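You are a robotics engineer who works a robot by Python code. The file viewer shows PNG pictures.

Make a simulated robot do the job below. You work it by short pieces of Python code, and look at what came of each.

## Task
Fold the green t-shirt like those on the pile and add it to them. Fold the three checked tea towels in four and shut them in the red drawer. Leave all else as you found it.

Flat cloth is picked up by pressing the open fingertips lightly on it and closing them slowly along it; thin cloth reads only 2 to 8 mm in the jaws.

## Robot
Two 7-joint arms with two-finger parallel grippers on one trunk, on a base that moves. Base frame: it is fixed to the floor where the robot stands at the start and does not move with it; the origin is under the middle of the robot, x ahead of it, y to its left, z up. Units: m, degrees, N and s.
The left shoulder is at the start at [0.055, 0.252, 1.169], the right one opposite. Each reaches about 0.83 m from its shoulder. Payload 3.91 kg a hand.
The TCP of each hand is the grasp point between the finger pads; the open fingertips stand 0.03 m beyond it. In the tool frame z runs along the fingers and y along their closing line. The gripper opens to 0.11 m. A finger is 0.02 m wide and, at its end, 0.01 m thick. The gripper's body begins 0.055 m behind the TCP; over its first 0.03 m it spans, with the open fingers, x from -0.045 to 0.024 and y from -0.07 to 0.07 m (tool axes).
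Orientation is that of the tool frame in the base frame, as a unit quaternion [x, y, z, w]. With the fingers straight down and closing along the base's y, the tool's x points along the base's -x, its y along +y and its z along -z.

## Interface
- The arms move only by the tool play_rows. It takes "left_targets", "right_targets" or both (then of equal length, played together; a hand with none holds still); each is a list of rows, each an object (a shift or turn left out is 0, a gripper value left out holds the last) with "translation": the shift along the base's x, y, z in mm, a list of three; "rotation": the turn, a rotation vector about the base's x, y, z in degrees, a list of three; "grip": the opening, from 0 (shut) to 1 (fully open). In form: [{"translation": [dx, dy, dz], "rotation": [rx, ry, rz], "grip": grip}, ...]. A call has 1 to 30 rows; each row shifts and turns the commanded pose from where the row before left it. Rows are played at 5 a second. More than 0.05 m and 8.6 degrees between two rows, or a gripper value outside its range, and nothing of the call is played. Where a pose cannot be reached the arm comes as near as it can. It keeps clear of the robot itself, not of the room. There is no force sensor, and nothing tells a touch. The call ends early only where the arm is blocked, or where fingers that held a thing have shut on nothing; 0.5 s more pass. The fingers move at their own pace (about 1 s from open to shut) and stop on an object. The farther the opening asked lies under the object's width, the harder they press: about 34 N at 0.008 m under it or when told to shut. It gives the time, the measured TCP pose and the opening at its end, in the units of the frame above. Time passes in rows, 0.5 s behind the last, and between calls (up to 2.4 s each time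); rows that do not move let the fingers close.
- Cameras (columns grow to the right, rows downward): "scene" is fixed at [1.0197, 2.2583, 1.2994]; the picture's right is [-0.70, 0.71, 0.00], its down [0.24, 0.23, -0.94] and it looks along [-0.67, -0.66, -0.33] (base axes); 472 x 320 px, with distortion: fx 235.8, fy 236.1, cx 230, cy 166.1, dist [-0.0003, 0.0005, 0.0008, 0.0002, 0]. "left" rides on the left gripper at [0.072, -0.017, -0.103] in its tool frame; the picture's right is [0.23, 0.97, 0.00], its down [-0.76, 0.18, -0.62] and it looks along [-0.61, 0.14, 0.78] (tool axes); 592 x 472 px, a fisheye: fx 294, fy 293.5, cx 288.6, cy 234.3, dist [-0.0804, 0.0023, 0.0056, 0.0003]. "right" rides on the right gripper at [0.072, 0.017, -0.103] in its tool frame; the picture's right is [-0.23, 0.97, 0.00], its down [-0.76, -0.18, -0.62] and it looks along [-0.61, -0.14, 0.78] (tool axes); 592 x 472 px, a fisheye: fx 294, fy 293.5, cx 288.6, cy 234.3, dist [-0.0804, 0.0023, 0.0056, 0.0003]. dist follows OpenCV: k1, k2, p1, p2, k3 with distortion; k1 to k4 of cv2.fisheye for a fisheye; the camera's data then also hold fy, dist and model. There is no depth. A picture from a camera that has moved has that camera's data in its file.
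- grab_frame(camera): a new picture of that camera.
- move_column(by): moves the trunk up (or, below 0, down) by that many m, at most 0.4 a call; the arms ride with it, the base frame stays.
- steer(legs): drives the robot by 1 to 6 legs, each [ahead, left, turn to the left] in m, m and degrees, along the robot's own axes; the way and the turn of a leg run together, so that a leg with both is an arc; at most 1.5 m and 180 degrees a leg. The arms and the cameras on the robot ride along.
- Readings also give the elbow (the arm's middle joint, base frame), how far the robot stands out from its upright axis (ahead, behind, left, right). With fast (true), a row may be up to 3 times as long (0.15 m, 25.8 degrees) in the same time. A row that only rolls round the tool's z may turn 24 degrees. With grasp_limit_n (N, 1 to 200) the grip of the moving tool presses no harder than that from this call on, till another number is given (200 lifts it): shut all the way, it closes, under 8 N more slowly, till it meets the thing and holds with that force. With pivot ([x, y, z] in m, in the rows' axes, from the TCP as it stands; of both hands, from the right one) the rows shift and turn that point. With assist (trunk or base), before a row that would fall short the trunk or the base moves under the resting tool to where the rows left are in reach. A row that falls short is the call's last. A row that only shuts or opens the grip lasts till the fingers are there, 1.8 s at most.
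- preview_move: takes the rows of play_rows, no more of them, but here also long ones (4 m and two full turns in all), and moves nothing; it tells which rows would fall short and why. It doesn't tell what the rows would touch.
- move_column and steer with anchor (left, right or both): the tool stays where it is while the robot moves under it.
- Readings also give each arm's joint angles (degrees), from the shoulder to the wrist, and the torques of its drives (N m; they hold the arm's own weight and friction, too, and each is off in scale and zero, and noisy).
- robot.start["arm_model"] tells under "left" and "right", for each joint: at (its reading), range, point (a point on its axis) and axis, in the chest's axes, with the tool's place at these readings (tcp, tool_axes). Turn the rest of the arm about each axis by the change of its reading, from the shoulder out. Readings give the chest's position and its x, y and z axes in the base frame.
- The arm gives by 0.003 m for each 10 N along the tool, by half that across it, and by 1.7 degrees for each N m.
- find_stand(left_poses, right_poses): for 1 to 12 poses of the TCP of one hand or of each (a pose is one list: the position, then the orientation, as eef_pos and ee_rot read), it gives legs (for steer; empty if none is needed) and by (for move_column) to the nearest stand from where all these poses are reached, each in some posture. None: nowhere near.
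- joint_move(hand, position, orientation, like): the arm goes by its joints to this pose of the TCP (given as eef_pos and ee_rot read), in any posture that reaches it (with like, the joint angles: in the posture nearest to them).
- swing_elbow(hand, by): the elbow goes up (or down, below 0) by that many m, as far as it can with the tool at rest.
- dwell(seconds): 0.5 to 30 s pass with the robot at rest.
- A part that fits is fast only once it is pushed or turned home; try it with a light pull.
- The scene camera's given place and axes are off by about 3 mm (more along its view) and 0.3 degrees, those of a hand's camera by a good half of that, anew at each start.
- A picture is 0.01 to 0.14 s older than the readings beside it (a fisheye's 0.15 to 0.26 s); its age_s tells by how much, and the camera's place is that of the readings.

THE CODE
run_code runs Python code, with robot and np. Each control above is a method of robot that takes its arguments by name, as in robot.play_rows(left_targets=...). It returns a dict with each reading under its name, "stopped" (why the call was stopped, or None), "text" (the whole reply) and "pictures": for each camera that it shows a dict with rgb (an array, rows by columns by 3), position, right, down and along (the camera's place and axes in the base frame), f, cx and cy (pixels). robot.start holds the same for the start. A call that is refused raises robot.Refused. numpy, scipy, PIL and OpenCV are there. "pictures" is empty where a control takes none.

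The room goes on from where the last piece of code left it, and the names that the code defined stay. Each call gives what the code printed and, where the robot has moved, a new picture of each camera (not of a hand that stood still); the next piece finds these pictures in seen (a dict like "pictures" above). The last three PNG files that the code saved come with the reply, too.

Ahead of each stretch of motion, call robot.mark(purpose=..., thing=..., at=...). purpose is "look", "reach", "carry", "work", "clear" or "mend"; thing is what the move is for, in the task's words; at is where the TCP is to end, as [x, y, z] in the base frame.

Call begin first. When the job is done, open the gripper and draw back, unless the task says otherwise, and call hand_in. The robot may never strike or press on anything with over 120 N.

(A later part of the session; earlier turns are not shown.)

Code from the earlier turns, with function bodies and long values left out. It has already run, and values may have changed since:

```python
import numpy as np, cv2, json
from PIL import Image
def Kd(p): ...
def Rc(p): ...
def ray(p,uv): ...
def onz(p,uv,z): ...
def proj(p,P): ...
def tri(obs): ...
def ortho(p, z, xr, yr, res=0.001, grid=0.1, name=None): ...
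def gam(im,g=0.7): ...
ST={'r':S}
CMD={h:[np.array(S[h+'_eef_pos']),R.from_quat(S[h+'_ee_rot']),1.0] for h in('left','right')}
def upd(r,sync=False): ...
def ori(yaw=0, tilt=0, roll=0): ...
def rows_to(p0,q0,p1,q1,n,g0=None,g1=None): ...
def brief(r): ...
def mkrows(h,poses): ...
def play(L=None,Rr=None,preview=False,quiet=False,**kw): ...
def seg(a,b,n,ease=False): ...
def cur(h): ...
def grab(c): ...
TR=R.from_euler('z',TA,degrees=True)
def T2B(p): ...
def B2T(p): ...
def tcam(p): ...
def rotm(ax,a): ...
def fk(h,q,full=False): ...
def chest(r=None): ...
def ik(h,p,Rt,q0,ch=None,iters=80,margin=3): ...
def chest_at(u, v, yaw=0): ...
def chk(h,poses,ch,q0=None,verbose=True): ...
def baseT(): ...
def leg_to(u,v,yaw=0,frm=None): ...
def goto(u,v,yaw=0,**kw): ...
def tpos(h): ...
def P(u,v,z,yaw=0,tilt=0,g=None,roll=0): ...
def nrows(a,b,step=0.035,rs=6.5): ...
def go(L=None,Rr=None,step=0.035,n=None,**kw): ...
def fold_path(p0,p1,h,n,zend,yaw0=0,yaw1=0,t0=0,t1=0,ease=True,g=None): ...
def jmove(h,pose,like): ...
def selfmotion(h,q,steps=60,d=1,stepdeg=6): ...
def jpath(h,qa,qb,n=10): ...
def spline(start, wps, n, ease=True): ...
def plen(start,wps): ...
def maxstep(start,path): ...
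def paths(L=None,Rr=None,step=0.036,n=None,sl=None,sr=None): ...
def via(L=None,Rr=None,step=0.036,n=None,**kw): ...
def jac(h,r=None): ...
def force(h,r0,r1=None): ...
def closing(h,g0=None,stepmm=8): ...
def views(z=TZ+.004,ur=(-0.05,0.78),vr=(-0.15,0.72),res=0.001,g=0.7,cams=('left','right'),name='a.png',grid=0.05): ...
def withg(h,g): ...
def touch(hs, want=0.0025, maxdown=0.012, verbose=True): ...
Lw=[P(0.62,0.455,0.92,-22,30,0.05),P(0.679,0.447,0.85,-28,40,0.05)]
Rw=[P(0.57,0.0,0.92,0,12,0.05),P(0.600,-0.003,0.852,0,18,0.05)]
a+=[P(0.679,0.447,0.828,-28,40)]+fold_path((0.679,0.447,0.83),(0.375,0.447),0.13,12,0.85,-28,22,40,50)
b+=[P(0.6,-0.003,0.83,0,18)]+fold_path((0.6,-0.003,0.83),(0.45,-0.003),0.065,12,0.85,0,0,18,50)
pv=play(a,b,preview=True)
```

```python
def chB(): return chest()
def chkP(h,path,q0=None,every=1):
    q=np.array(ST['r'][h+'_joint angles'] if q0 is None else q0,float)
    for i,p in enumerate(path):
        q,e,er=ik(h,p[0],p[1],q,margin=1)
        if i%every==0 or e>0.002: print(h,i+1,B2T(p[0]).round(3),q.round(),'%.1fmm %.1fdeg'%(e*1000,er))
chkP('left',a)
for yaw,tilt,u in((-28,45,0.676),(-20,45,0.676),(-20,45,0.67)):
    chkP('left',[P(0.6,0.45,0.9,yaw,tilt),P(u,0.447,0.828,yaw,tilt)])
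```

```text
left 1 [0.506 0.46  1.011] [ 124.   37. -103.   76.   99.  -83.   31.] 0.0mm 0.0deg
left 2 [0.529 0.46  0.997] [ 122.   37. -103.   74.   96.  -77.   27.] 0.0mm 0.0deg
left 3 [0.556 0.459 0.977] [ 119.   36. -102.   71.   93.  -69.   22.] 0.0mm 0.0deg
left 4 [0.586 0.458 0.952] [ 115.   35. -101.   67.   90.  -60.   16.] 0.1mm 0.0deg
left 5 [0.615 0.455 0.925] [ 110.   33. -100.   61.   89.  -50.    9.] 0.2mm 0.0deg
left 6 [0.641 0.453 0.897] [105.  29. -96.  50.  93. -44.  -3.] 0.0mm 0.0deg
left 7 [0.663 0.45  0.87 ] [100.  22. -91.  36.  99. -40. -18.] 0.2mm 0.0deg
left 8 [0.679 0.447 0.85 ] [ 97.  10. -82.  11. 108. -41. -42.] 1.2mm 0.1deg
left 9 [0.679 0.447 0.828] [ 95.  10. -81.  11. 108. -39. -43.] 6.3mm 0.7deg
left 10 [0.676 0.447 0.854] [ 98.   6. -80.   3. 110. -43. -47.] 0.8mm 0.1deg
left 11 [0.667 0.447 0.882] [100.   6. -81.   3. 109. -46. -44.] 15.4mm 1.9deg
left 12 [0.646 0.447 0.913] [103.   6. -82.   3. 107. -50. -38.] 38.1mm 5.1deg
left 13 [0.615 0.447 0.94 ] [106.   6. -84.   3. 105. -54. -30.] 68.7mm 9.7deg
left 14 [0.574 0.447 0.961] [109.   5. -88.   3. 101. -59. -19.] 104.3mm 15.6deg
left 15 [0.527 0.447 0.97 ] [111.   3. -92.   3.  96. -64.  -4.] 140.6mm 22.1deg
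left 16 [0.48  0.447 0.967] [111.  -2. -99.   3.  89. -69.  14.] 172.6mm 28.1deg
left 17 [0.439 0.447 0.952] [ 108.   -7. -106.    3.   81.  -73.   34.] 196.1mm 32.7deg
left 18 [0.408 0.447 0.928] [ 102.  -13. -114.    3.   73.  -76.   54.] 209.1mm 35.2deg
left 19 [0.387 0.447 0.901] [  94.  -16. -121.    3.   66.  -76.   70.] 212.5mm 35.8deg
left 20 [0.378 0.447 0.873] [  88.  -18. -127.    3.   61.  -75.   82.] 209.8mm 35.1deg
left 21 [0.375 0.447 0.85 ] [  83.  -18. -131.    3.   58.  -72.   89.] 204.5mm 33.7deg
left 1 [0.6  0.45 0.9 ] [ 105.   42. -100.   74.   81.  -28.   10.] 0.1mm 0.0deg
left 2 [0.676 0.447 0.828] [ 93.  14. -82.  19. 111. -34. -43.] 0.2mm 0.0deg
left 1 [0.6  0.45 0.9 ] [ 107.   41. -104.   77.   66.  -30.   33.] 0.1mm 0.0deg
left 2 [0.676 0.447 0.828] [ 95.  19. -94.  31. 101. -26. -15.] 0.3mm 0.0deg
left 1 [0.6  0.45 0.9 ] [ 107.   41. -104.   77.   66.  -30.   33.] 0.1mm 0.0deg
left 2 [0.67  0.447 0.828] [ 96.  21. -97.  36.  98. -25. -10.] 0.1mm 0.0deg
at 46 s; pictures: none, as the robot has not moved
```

```python
Lw=[P(0.62,0.455,0.92,-16,33,0.05),P(0.672,0.445,0.848,-20,45,0.05)]
Rw=[P(0.57,0.0,0.92,0,13,0.05),P(0.598,-0.003,0.85,0,20,0.05)]
a,b=paths(Lw,Rw,n=6)
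a+=[P(0.672,0.445,0.826,-20,45)]+fold_path((0.672,0.445,0.83),(0.375,0.445),0.13,14,0.85,-20,20,45,50)
b+=[P(0.598,-0.003,0.83,0,20)]+fold_path((0.598,-0.003,0.83),(0.45,-0.003),0.065,14,0.85,0,0,20,50)
pv=play(a,b,preview=True)
if 'every row' in pv['text']:
    robot.mark(purpose='reach',thing='green t-shirt, far sleeve and hem corner',at=T2B([0.672,0.445,0.83]).tolist())
    r0=via(Lw,Rw,step=0.03)
    V=views(ur=(0.55,0.8),vr=(-0.1,0.6),res=0.0008)
```

```text
PREVIEW every row is in reach
t=48.3 stopped=None base=[0.5169, 0.052, -12.7] chest=[0.5538, 0.0447, 1.1765]
 left p=[1.3274 0.1246 0.8483] w=0.0495 q=[96.7, 23.0, -91.8, 39.8, 90.1, -28.0, -5.0] elbow=[0.947, 0.3189, 1.076] err=[ 0.  -0.1  0.3]
 right p=[ 1.1571 -0.2963  0.85  ] w=0.0492 q=[97.4, 20.2, -84.1, 52.9, 65.9, -64.7, 36.1] elbow=[0.8002, -0.3589, 1.082] err=[-0.3  0.1  0. ]
at 48 s; pictures: scene, right, left, a.png
```

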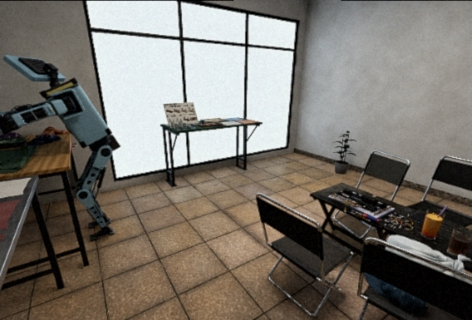

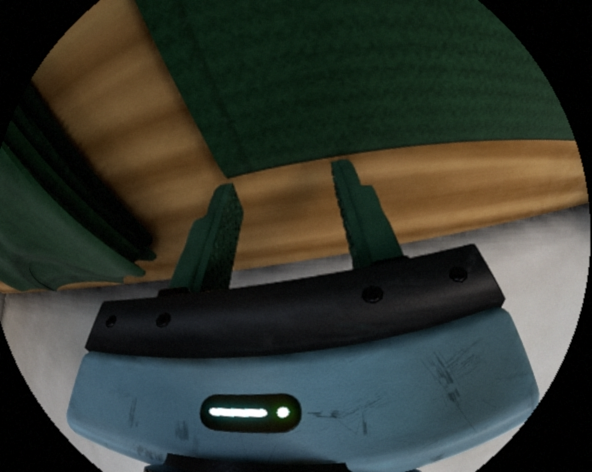

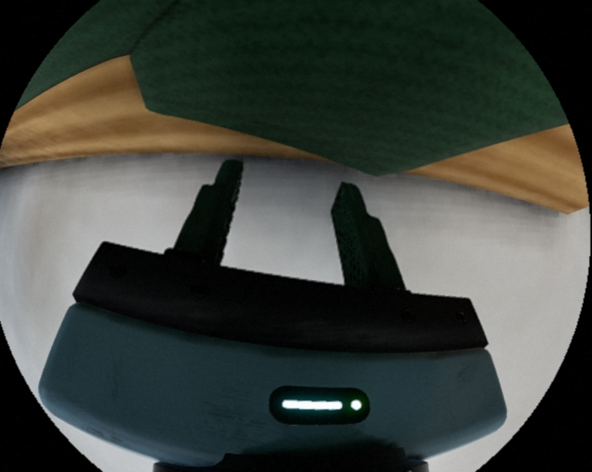

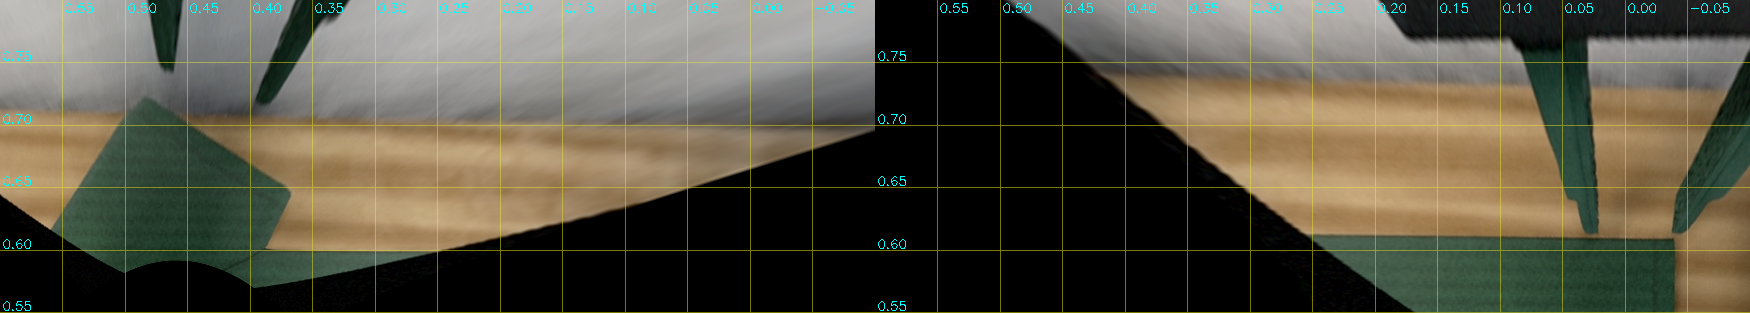

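```python
r=via([P(0.672,0.445,0.828,-20,45)],[P(0.597,-0.003,0.831,0,20)],n=3,quiet=True)
touch(['left','right'])
print([(h,tpos(h).round(4),force(h,r0)[0]) for h in('left','right')])
```

```text
{'left': (0.8289, np.float64(0.9)), 'right': (0.8349, np.float64(3.9))}
{'left': (0.8253, np.float64(1.3)), 'right': (0.8349, np.float64(3.9))}
{'left': (0.8249, np.float64(2.9)), 'right': (0.835, np.float64(4.0))}
[('left', array([0.6726, 0.4454, 0.8249]), array([ 0.8, -1.2, -4.4])), ('right', array([ 0.5971, -0.0029,  0.835 ]), array([ 2.9,  1.9, -7.4]))]
at 51 s; pictures: scene, right, left
```

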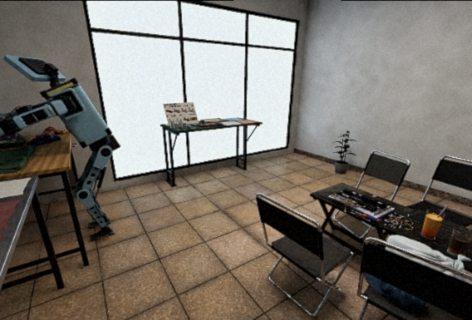

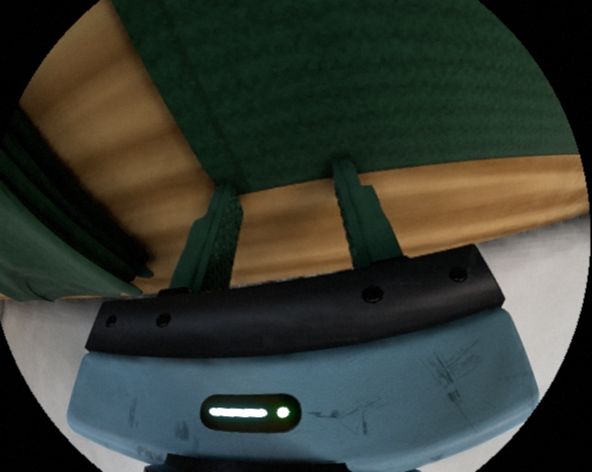

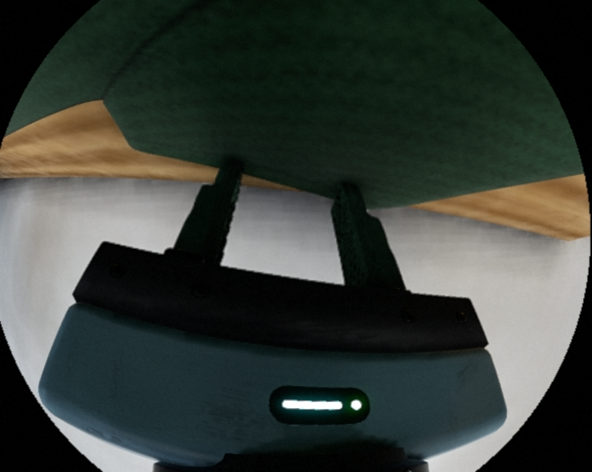

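```python
def closing(h,n=8,drift=(0,0,-0.0008)):
    p,q,g=cur(h); d=TR.apply(np.array(drift,float))
    return [(p+d*i/n,q,g*(1-i/n)) for i in range(1,n+1)]+[(p+d,q,0.0)]
robot.mark(purpose='work',thing='green t-shirt, pinch far side',at=T2B([0.672,0.445,0.825]).tolist())
r=play(closing('left'),closing('right'))
```

```text
t=58.8 stopped=None base=[0.5169, 0.052, -12.7] chest=[0.5525, 0.0448, 1.1766]
 left p=[1.3279 0.1239 0.8247] w=0.0066 q=[93.4, 19.5, -88.0, 32.6, 93.2, -26.9, -12.6] elbow=[0.943, 0.3001, 1.0579] err=[ 0.5 -0.8  3.5]
 right p=[ 1.1562 -0.2953  0.835 ] w=0.0063 q=[95.9, 19.5, -83.9, 51.6, 64.8, -63.0, 36.1] elbow=[0.799, -0.3552, 1.073] err=[-0.3  0.9  4.8]
at 59 s; pictures: scene, right, left
```

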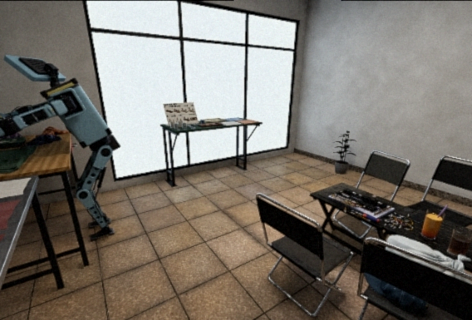

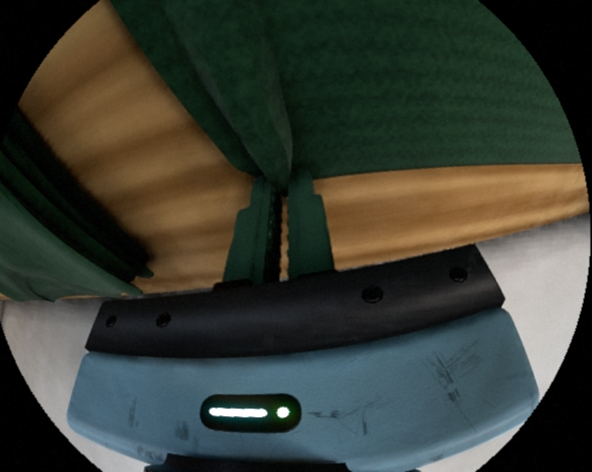

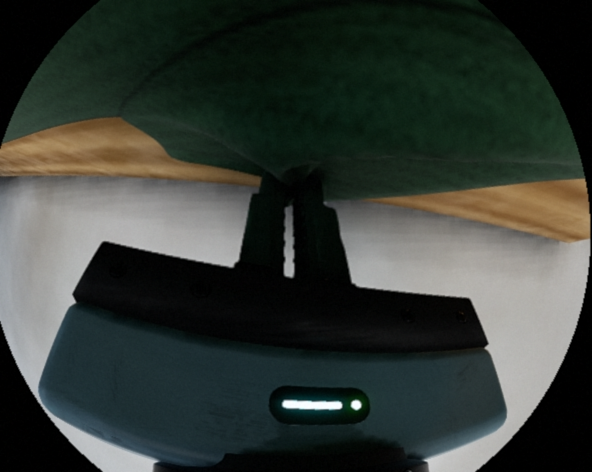

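```python
robot.mark(purpose='work',thing='green t-shirt, fold far side in',at=T2B([0.38,0.445,0.85]).tolist())
Lp=fold_path((0.672,0.445,0.825),(0.385,0.445),0.125,16,0.855,-20,20,45,50)
Rp=fold_path((0.597,-0.003,0.835),(0.452,-0.003),0.062,16,0.852,0,0,20,50)
print(maxstep(cur('left'),Lp))
r=play(Lp,Rp)
V=views(ur=(0.3,0.8),vr=(-0.15,0.72),z=0.803)
```

```text
0.6893853738866691
t=62.8 stopped=None base=[0.5169, 0.052, -12.7] chest=[0.5537, 0.0446, 1.177]
 left p=[1.0474 0.187  0.8546] w=0.0042 q=[95.4, 48.0, -107.5, 123.6, 13.0, -87.4, 111.5] elbow=[0.901, 0.4579, 1.0849] err=[ 0.1 -0.3 -0.4]
 right p=[ 1.0157 -0.2645  0.8519] w=0.0057 q=[86.7, 45.5, -92.4, 111.9, 12.8, -66.6, 86.4] elbow=[0.6892, -0.467, 1.053] err=[ 0.7  0.  -0.1]
at 63 s; pictures: scene, right, left, a.png
```

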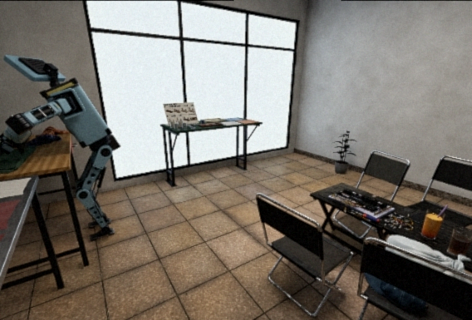

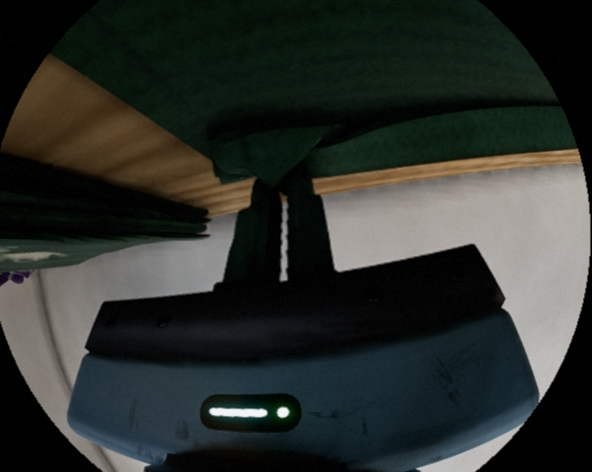

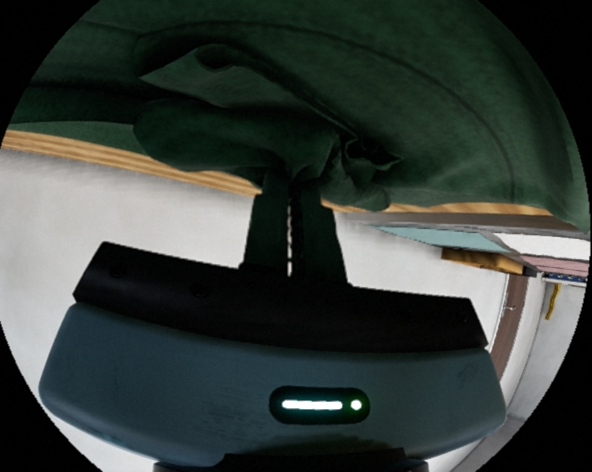

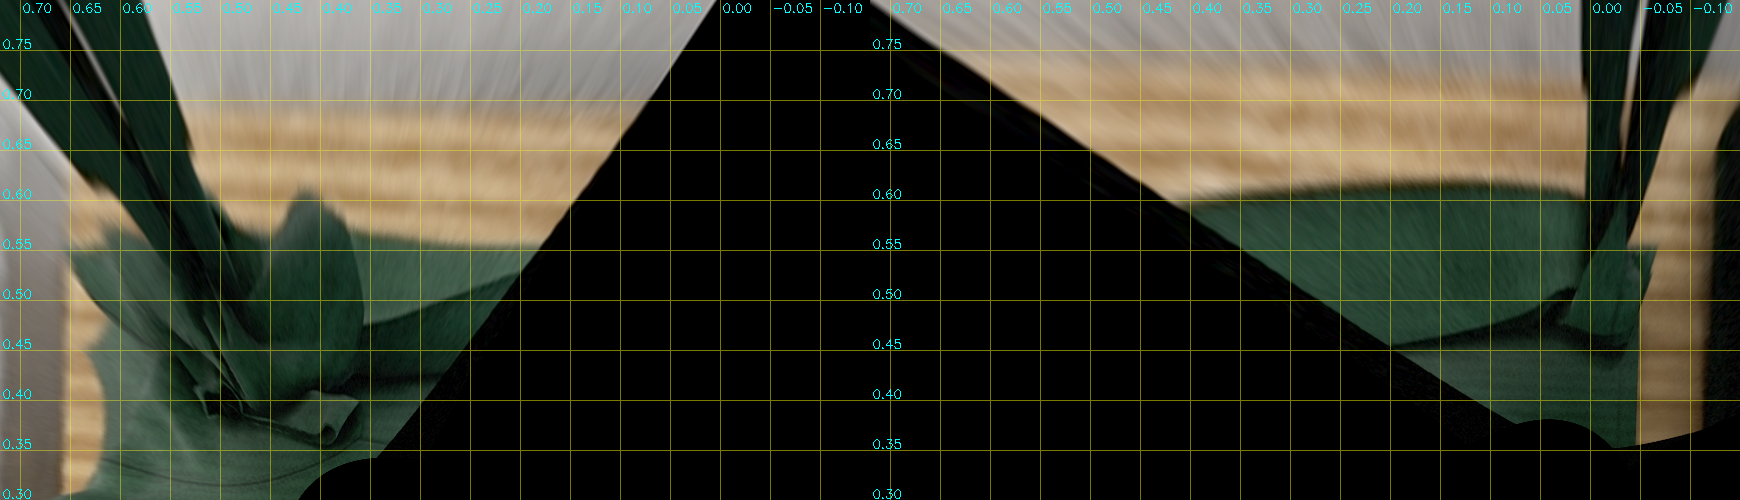

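```python
r=via([P(0.368,0.445,0.852,20,50)],[P(0.437,-0.003,0.848,0,50)],n=2,quiet=True)
robot.mark(purpose='clear',thing='green t-shirt, far side',at=T2B([0.3,0.35,1.05]).tolist())
r=play([withg('left',0.025)],[withg('right',0.025)],quiet=True)
Lw=[P(0.33,0.445,0.868,20,45,0.035),P(0.29,0.42,0.95,10,20,0.06),P(0.29,0.36,1.06,0,0,0.07)]
Rw=[P(0.395,-0.003,0.858,0,45,0.035),P(0.33,-0.003,0.93,0,22,0.06),P(0.27,-0.01,1.03,0,0,0.07)]
r=via(Lw,Rw,step=0.032)
V=views(ur=(0.15,0.62),vr=(-0.15,0.72),z=0.806)
```

```text
t=67.6 stopped=None base=[0.5169, 0.052, -12.7] chest=[0.5536, 0.0446, 1.177]
 left p=[0.936  0.1255 1.0609] w=0.0702 q=[121.4, 43.7, -83.5, 123.3, 101.6, -96.4, 80.6] elbow=[0.925, 0.4319, 1.2089] err=[-0.   0.4  0.9]
 right p=[ 0.8355 -0.2316  1.0298] w=0.0687 q=[109.7, 52.0, -75.4, 130.2, 95.8, -100.4, 78.2] elbow=[0.684, -0.494, 1.1619] err=[-0.3  0.1 -0.2]
at 68 s; pictures: scene, right, left, a.png
```

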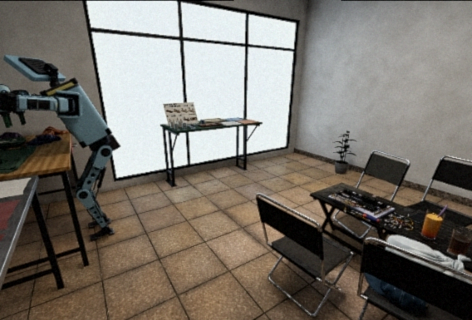

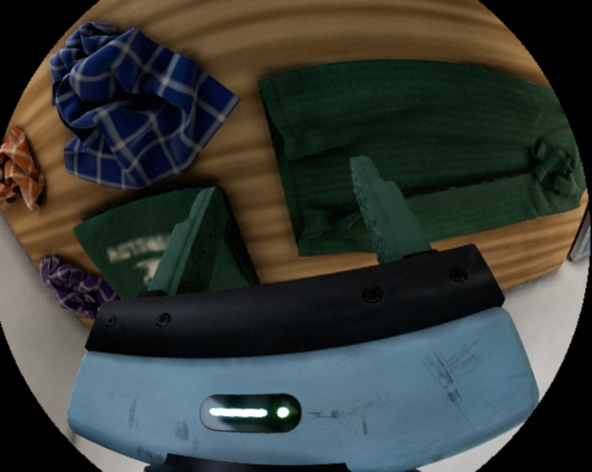

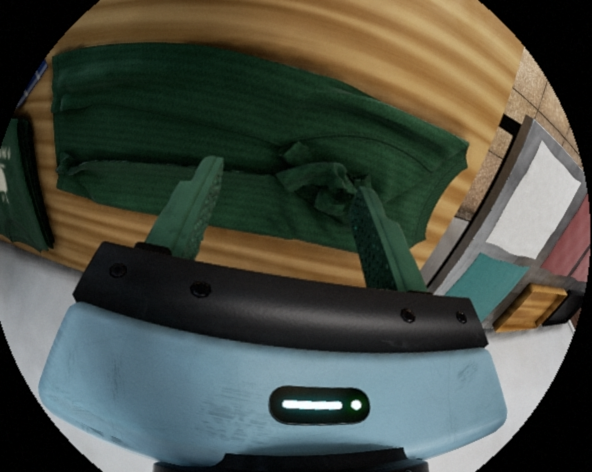

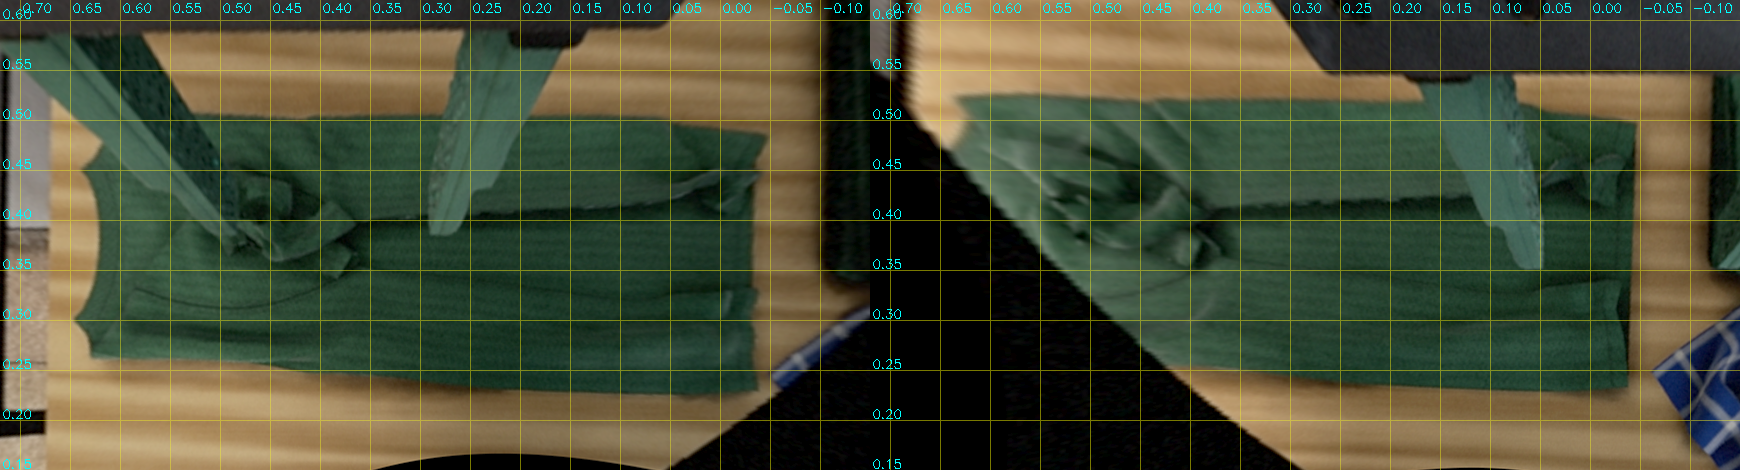

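```python
def avg(c,n=4):
    ps=[grab(c) for i in range(n)]; p=dict(ps[0]); p['rgb']=np.mean([x['rgb'].astype(float) for x in ps],0).astype(np.uint8); return p
def crop(p,box,s=4,g=0.6,name='a.png',stretch=True):
    x0,y0,x1,y1=box; im=p['rgb'][y0:y1,x0:x1].astype(float)
    im=cv2.resize(im,None,fx=s,fy=s,interpolation=cv2.INTER_CUBIC)
    if stretch: im=im/np.percentile(im,99)*255
    im=gam(np.clip(im,0,255),g)
    if name: Image.fromarray(im).save(name)
    return im
Lv=avg('left');Rv=avg('right')
a=crop(Lv,(250,90,470,260),6,name='a.png'); b=crop(Rv,(480,100,592,240),6,name='b.png')
```

```text
at 68 s; pictures: a.png, b.png
```

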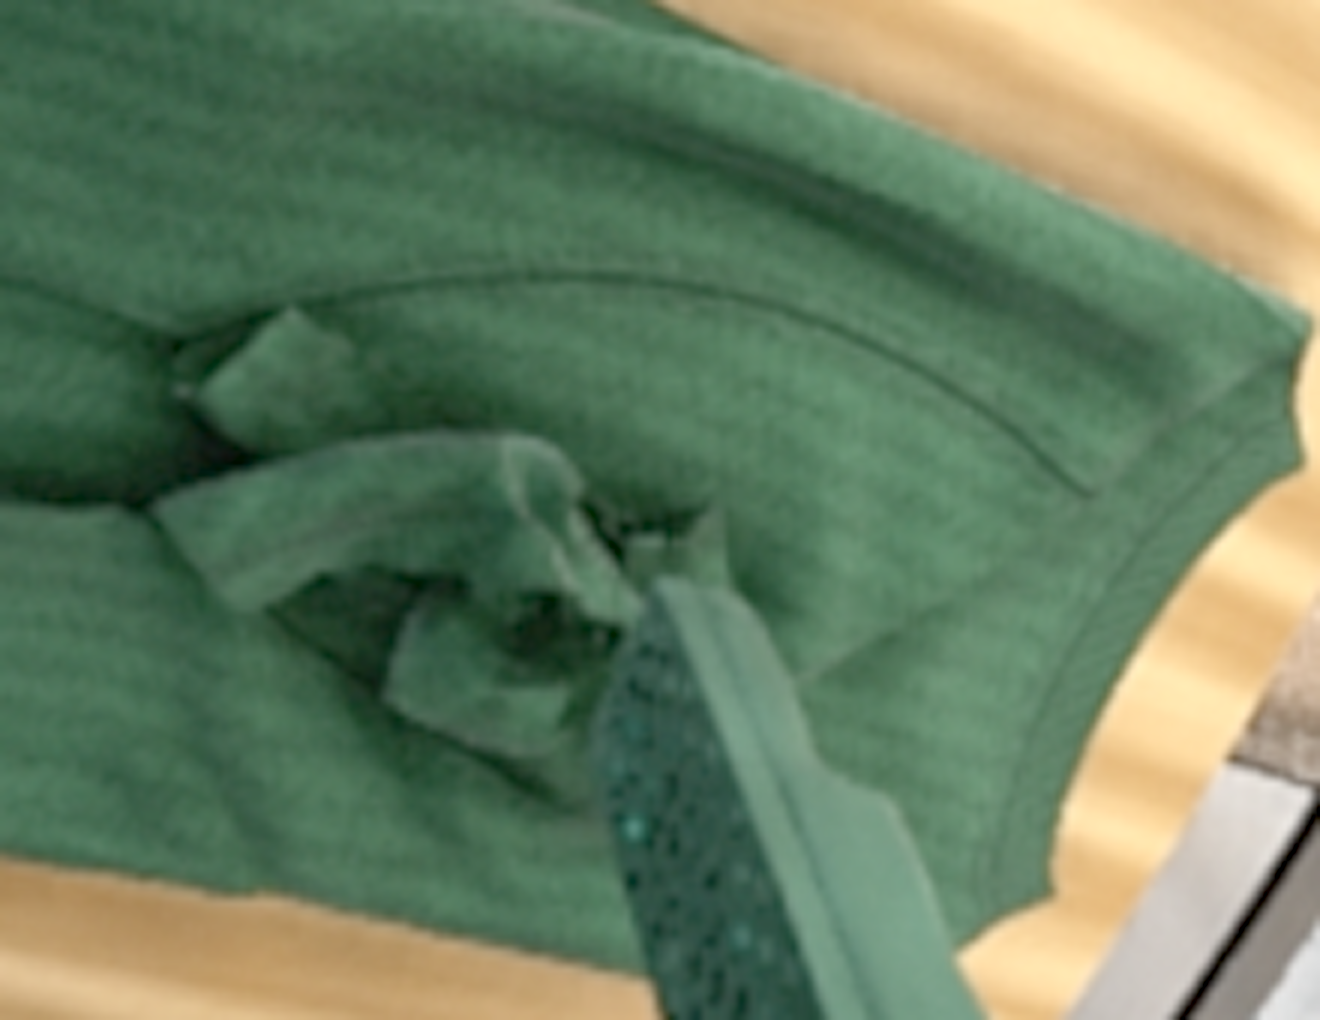

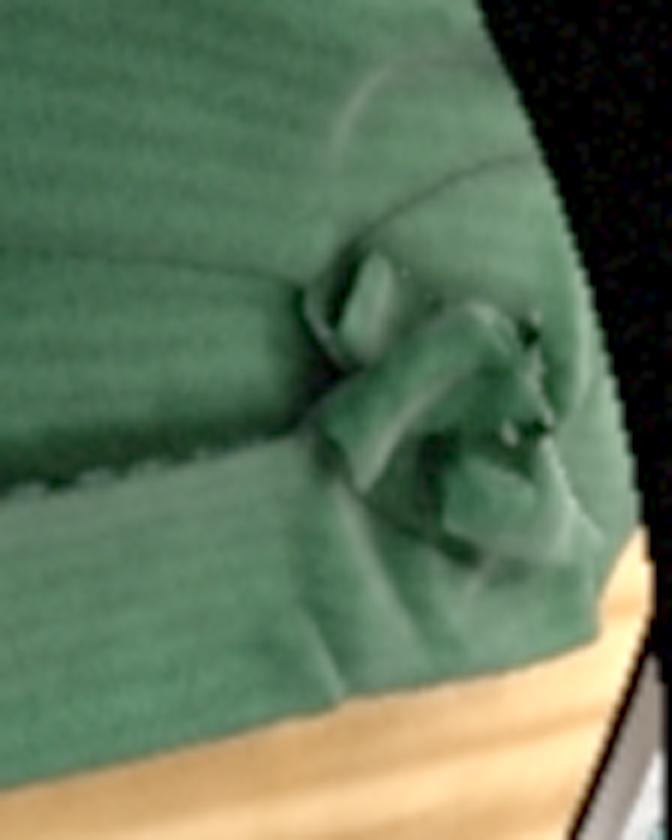

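```python
tl,tr=tcam(Lv),tcam(Rv)
for nm,a,b in [('A',(314.2,205.5),(553.8,186.7)),('B',(290,191.3),(539.7,181.2)),('C',(336.7,163.3),(560.8,151.3)),('D',(298.7,141.7),(543,142.5)),('armpit',(275,175),(531.5,172)),('hem near',(54,56),(258.5,80))]:
    X,e=tri([(tl,np.array(a)-0.4),(tr,np.array(b)-0.4)]); print(nm,X,np.round(e,4),onz(tl,a,X[2]))
Image.fromarray(gam(ortho(tl,0.825,(0.22,0.55),(0.3,0.68),0.0004,0.05),0.5)).save('a.png')
```

```text
A [0.4184 0.4214 0.8405] [0.0049 0.0049] [[0.4131 0.4221 0.8405]]
B [0.4124 0.3871 0.8266] [0.0049 0.0049] [[0.4073 0.388  0.8266]]
C [0.3542 0.4338 0.833 ] [0.0043 0.0043] [[0.35   0.4344 0.833 ]]
D [0.3411 0.3816 0.8244] [0.0048 0.0048] [[0.3364 0.3825 0.8244]]
armpit [0.3957 0.3629 0.8211] [0.0051 0.0051] [[0.3905 0.364  0.8211]]
hem near [ 0.2311 -0.0358  0.8034] [0.0014 0.0014] [[ 0.2306 -0.0344  0.8034]]
at 68 s; pictures: a.png
```

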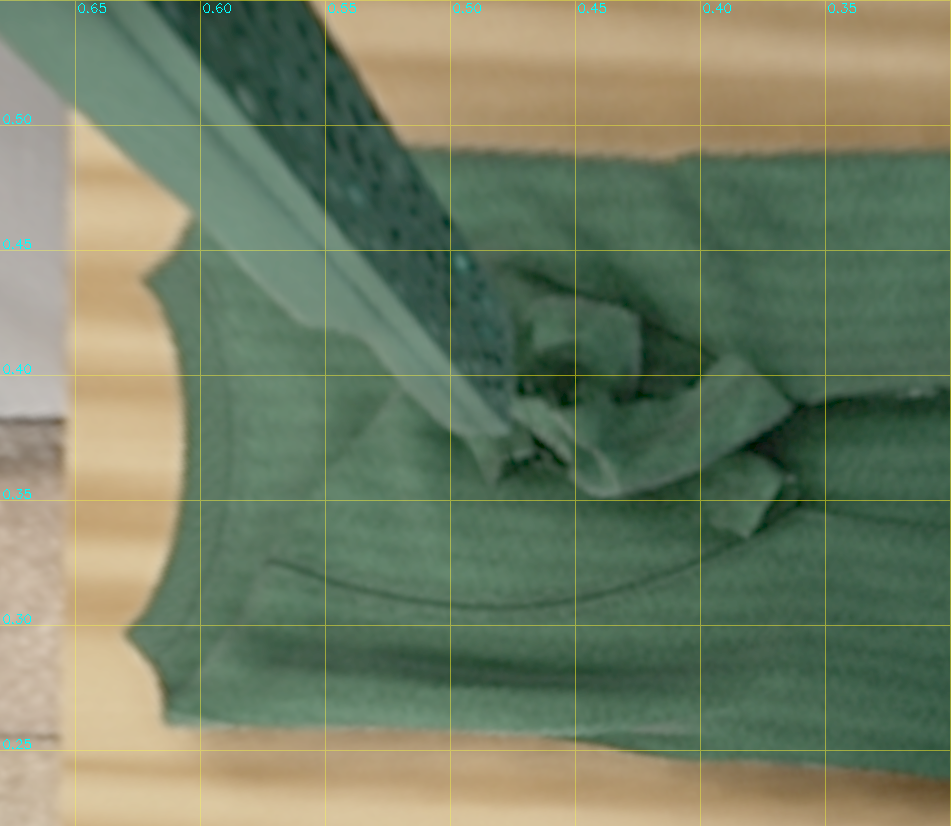

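```python
robot.mark(purpose='mend',thing='green t-shirt, bunched far sleeve',at=T2B([0.425,0.44,0.85]).tolist())
r=via([P(0.38,0.42,0.99,0,-20,0.065),P(0.43,0.44,0.915,0,-32,0.065)],None)
Lv2=avg('left'); t2=tcam(Lv2)
a=gam(ortho(t2,0.83,(0.27,0.52),(0.33,0.63),0.0003,0.05),0.5); Image.fromarray(a).save('a.png')
crop(Lv2,(170,90,450,290),4,name='b.png')
```

```text
t=69.4 stopped=None base=[0.5169, 0.052, -12.7] chest=[0.5536, 0.0446, 1.1774]
 left p=[1.0905 0.1734 0.9145] w=0.0642 q=[105.4, 27.7, -92.6, 59.3, 104.7, -108.2, 33.6] elbow=[0.9528, 0.3441, 1.1251] err=[ 0.4  0.8 -0.5]
 right p=[ 0.8358 -0.2316  1.0296] w=0.0687 q=[109.6, 51.9, -75.5, 130.2, 95.6, -100.4, 78.2] elbow=[0.684, -0.494, 1.1619] err=[-0.   0.1 -0.4]
at 69 s; pictures: scene, left, a.png, b.png
```

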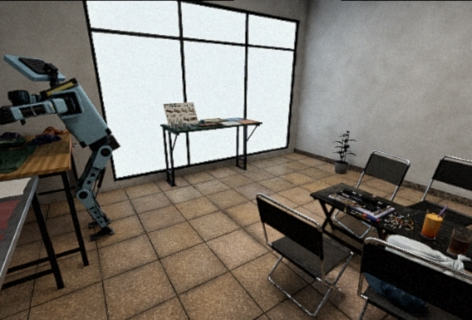

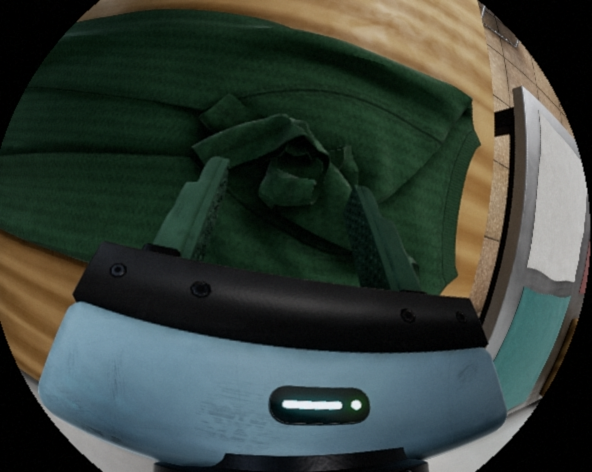

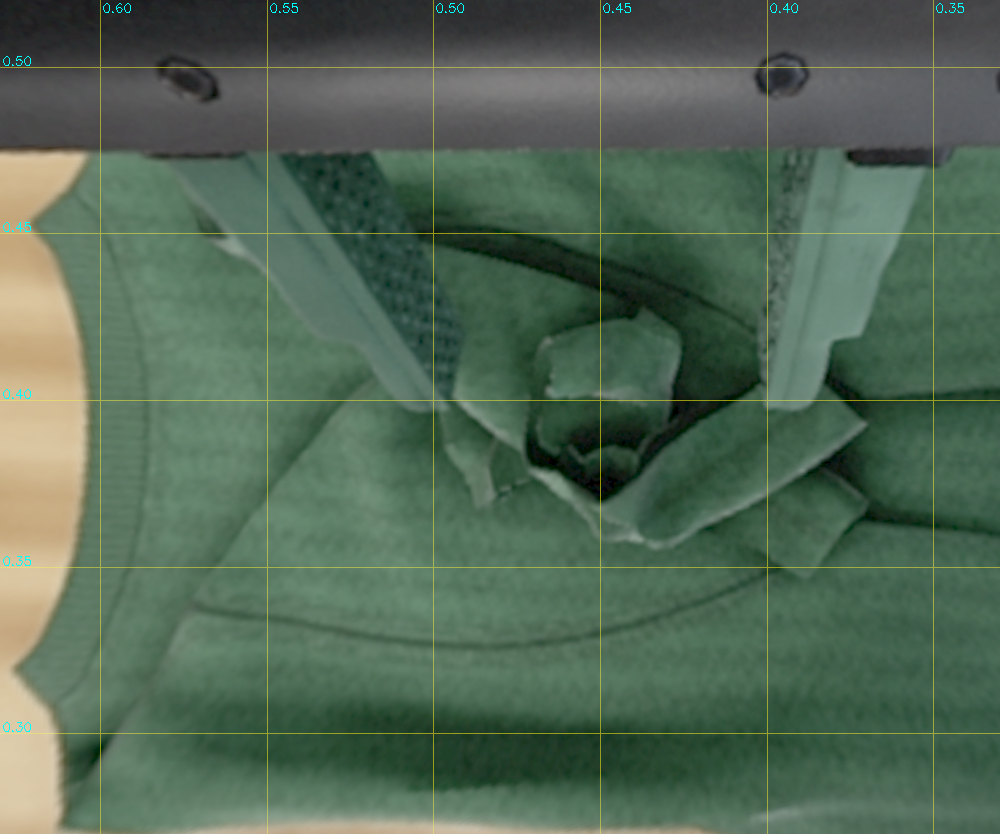

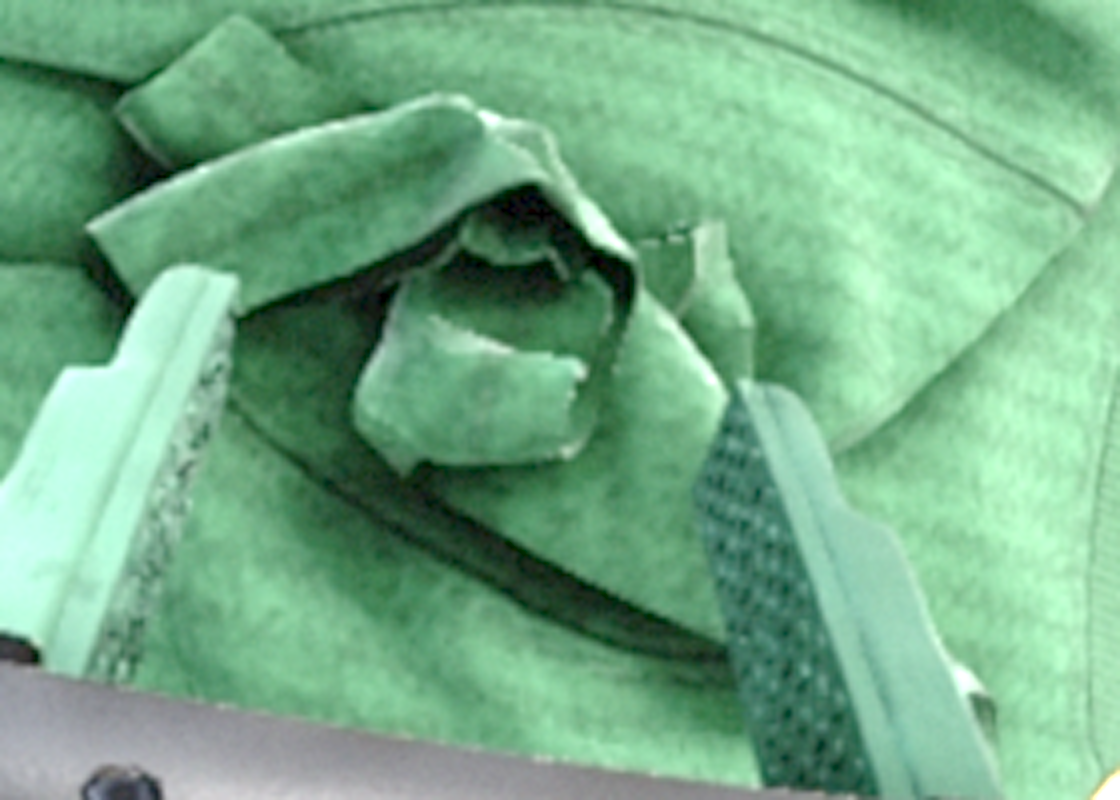

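```python
r=via([P(0.425,0.447,0.853,0,-32,0.06)],None,n=4,quiet=True)
r=play(closing('left',5,(0,0,0)),None)
if r['left_width']>0.002:
    r=via([P(0.405,0.455,0.905,0,-15),P(0.365,0.468,0.92,0,10),P(0.32,0.478,0.89,0,32),P(0.305,0.48,0.865,0,42)],None,step=0.028)
Rv=avg('right'); crop(Rv,(440,60,592,250),5,name='a.png')
```

```text
t=77.7 stopped=None base=[0.5169, 0.052, -12.7] chest=[0.5535, 0.0446, 1.1774]
 left p=[1.0875 0.1809 0.853 ] w=0.0045 q=[99.6, 26.7, -93.0, 55.8, 100.9, -103.3, 30.1] elbow=[0.948, 0.3392, 1.094] err=[0.7 0.4 0. ]
 right p=[ 0.8357 -0.2316  1.0295] w=0.0687 q=[109.6, 51.9, -75.5, 130.2, 95.6, -100.4, 78.2] elbow=[0.684, -0.494, 1.1619] err=[-0.1  0.1 -0.5]
t=81.3 stopped=None base=[0.5169, 0.0521, -12.7] chest=[0.5535, 0.0447, 1.1777]
 left p=[0.977  0.2394 0.8651] w=0.0045 q=[86.8, 71.0, -100.4, 139.3, 12.5, -67.8, 88.9] elbow=[0.8109, 0.5569, 1.1039] err=[0.1 0.5 0.1]
 right p=[ 0.8357 -0.2315  1.0296] w=0.0687 q=[109.6, 51.9, -75.5, 130.1, 95.6, -100.3, 78.1] elbow=[0.684, -0.494, 1.1619] err=[-0.1  0.2 -0.4]
at 81 s; pictures: scene, left, a.png
```

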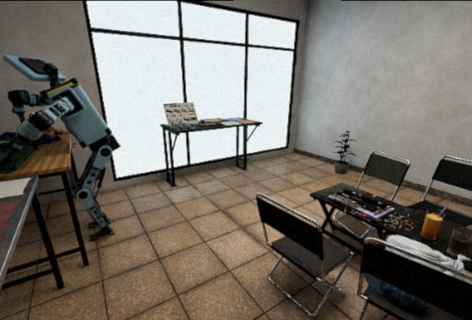

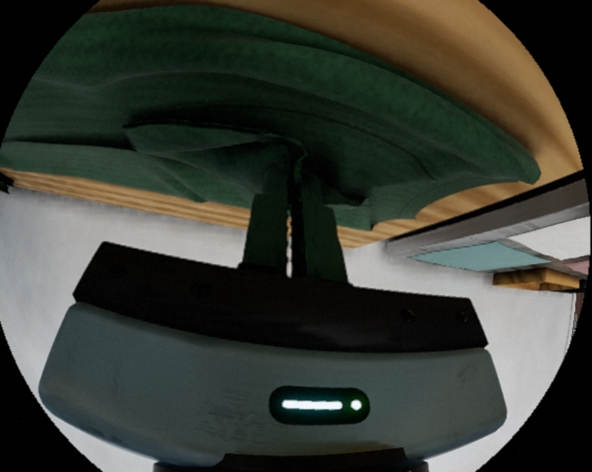

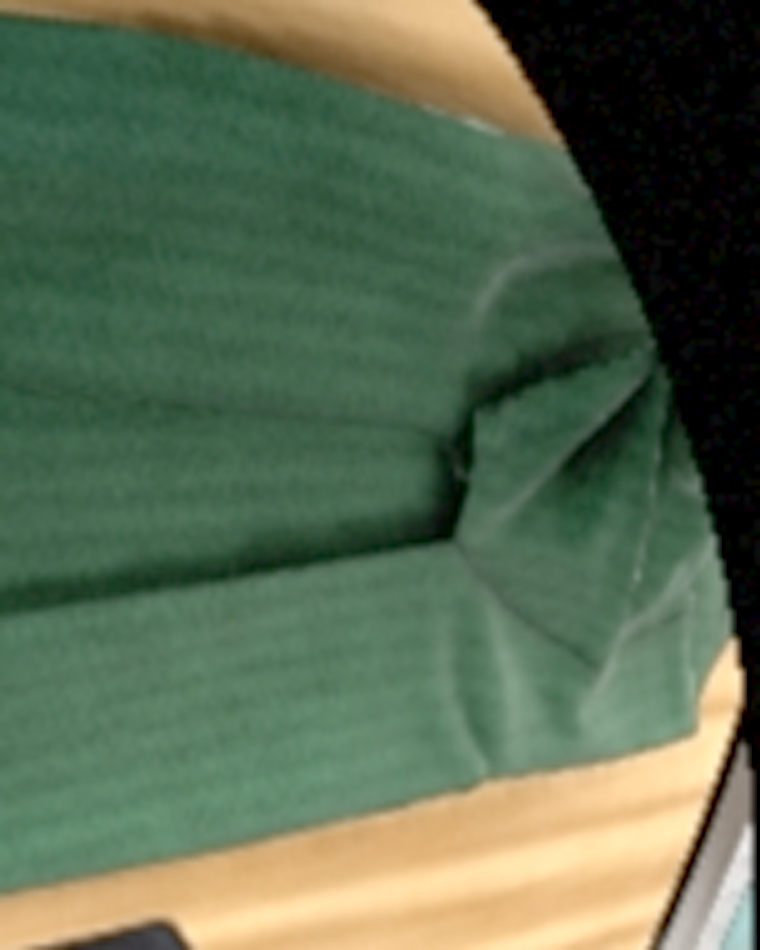

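```python
robot.mark(purpose='clear',thing='green t-shirt, far sleeve',at=T2B([0.33,0.36,1.04]).tolist())
r=play([withg('left',0.04)],None,quiet=True)
r=via([P(0.30,0.475,0.92,0,28,0.06),P(0.33,0.36,1.04,0,-5,0.07)],None)
V=views(ur=(0.15,0.62),vr=(-0.15,0.72),z=0.808)
```

```text
t=84.2 stopped=None base=[0.5169, 0.052, -12.7] chest=[0.554, 0.0445, 1.1764]
 left p=[0.9748 0.1165 1.0413] w=0.0684 q=[118.1, 40.4, -84.5, 112.1, 101.3, -97.8, 73.1] elbow=[0.9351, 0.415, 1.1932] err=[-0.3  0.2  1.3]
 right p=[ 0.8358 -0.2315  1.0296] w=0.0687 q=[109.9, 51.9, -75.3, 130.2, 95.8, -100.5, 78.2] elbow=[0.6849, -0.4938, 1.161] err=[-0.   0.2 -0.4]
at 84 s; pictures: scene, left, a.png
```

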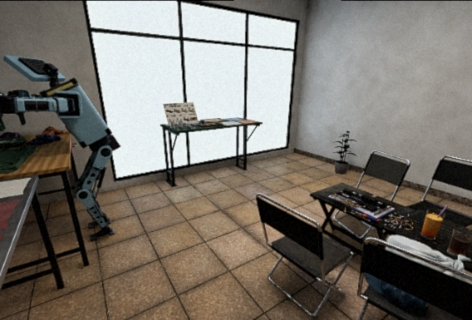

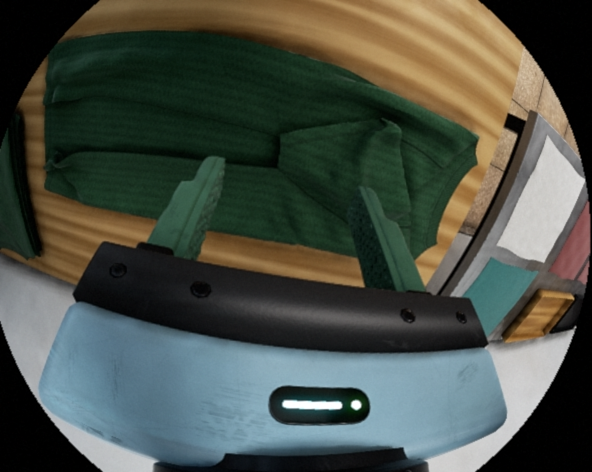

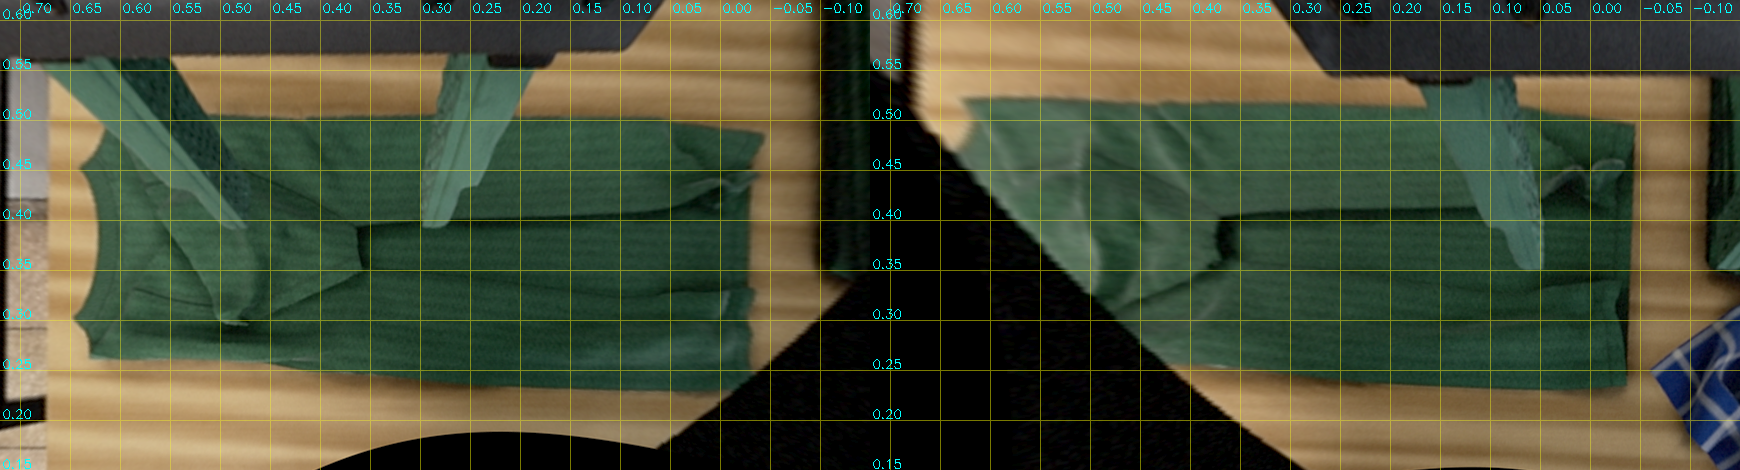

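```python
def Pt(u,v,z,yaw=0,tilt=0,roll=0): return ([u,v,z],ori(yaw,tilt,roll))
QL=np.array([100,20,-85,70,80,-85,60.]);QR=np.array([90,35,-75,110,70,-95,70.])
ch=chest_at(-0.11,0.05)
chk('left',[Pt(0.455,-0.02,0.84,0,18,5),Pt(0.455,-0.01,0.835,0,18,14),Pt(0.46,0.11,1.04,0,15,0)],ch,QL)
chk('right',[Pt(0.26,-0.02,0.84,0,8,5),Pt(0.26,-0.01,0.835,0,8,14),Pt(0.265,0.11,1.04,0,5,0)],ch,QR)
for yaw in (0,12):
    ch=chest_at(-0.13,0.47,yaw)
    chk('left',[Pt(0.47,0.60,0.86,0,15,-25)],ch,QL)
    chk('right',[Pt(0.28,0.60,0.86,0,5,-25)],ch,QR)
```

```text
left [ 0.455 -0.02   0.84 ] [ 99.  -6. -96.  61.  60. -78.  72.] e=0.0mm 0.0deg elbow [0.26 0.24 1.08]
left [ 0.455 -0.01   0.835] [ 100.  -11. -100.   55.   60.  -83.   70.] e=0.1mm 0.0deg elbow [0.26 0.21 1.09]
left [0.46 0.11 1.04] [115.  19. -83.  87.  77. -92.  67.] e=0.3mm 0.0deg elbow [0.27 0.38 1.18]
right [ 0.26 -0.02  0.84] [ 81.  30. -83. 123.  53. -91.  89.] e=0.0mm 0.0deg elbow [ 0.2  -0.34  1.01]
right [ 0.26  -0.01   0.835] [ 77.  33. -81. 124.  52. -82.  87.] e=0.0mm 0.0deg elbow [ 0.19 -0.36  1.  ]
right [0.265 0.11  1.04 ] [ 104.    1.  -70.  105.   80. -112.   99.] e=0.0mm 0.0deg elbow [ 0.28 -0.18  1.12]
left [0.47 0.6  0.86] [ 90.  35. -79.  84.  76. -57.  50.] e=0.1mm 0.1deg elbow [0.2  0.89 1.06]
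right [0.28 0.6  0.86] [  92.  -20.  -90.   65.   60. -111.   83.] e=11.0mm 1.8deg elbow [0.21 0.36 1.06]
left [0.47 0.6  0.86] [ 92.  15. -79.  67.  79. -60.  39.] e=0.3mm 0.1deg elbow [0.16 0.85 1.05]
right [0.28 0.6  0.86] [  94.   -8.  -91.   75.   68. -112.   93.] e=0.0mm 0.0deg elbow [0.26 0.37 1.06]
at 84 s; pictures: none, as the robot has not moved
```

```python
robot.mark(purpose='reach',thing='green t-shirt, hem',at=T2B([0.455,-0.02,0.835]).tolist())
r=goto(-0.115,0.055,0)
Lw=[P(0.42,0.06,0.96,0,10,0.065,3),P(0.452,-0.018,0.865,0,18,0.065,5)]
Rw=[P(0.26,-0.06,0.97,0,4,0.065,3),P(0.255,-0.013,0.865,0,6,0.065,5)]
pv=via(Lw,Rw,preview=True)
if 'every row' in pv['text']:
    r0=via(Lw,Rw)
    V=views(ur=(0.18,0.56),vr=(-0.13,0.13),z=0.803,res=0.0005,g=0.55)
```

```text
t=86.2 stopped=None base=[0.4732, -0.0868, -13.0] chest=[0.5114, -0.0928, 1.1763]
 left p=[ 0.9327 -0.0212  1.0403] w=0.0684 q=[118.1, 40.5, -84.6, 112.2, 101.2, -97.8, 73.1] elbow=[0.8929, 0.276, 1.192] err=[0. 0. 0.]
 right p=[ 0.7928 -0.3691  1.0299] w=0.0687 q=[109.8, 51.9, -75.3, 130.2, 95.8, -100.5, 78.2] elbow=[0.6411, -0.6322, 1.1609] err=[0. 0. 0.]
baseT [-0.1155  0.0523 -0.4   ]
PREVIEW every row is in reach
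t=88.7 stopped=None base=[0.473, -0.0872, -13.0] chest=[0.5106, -0.0935, 1.1768]
 left p=[ 1.011  -0.2805  0.8652] w=0.0654 q=[104.9, -6.4, -100.8, 62.6, 67.8, -76.4, 73.8] elbow=[0.8852, 0.0109, 1.114] err=[-0.7 -1.3  0.2]
 right p=[ 0.8201 -0.2315  0.8646] w=0.0657 q=[92.8, 29.7, -90.9, 123.0, 62.6, -85.8, 93.5] elbow=[0.7188, -0.542, 1.0612] err=[-0.4 -0.2 -0.4]
at 89 s; pictures: scene, right, left, a.png
```

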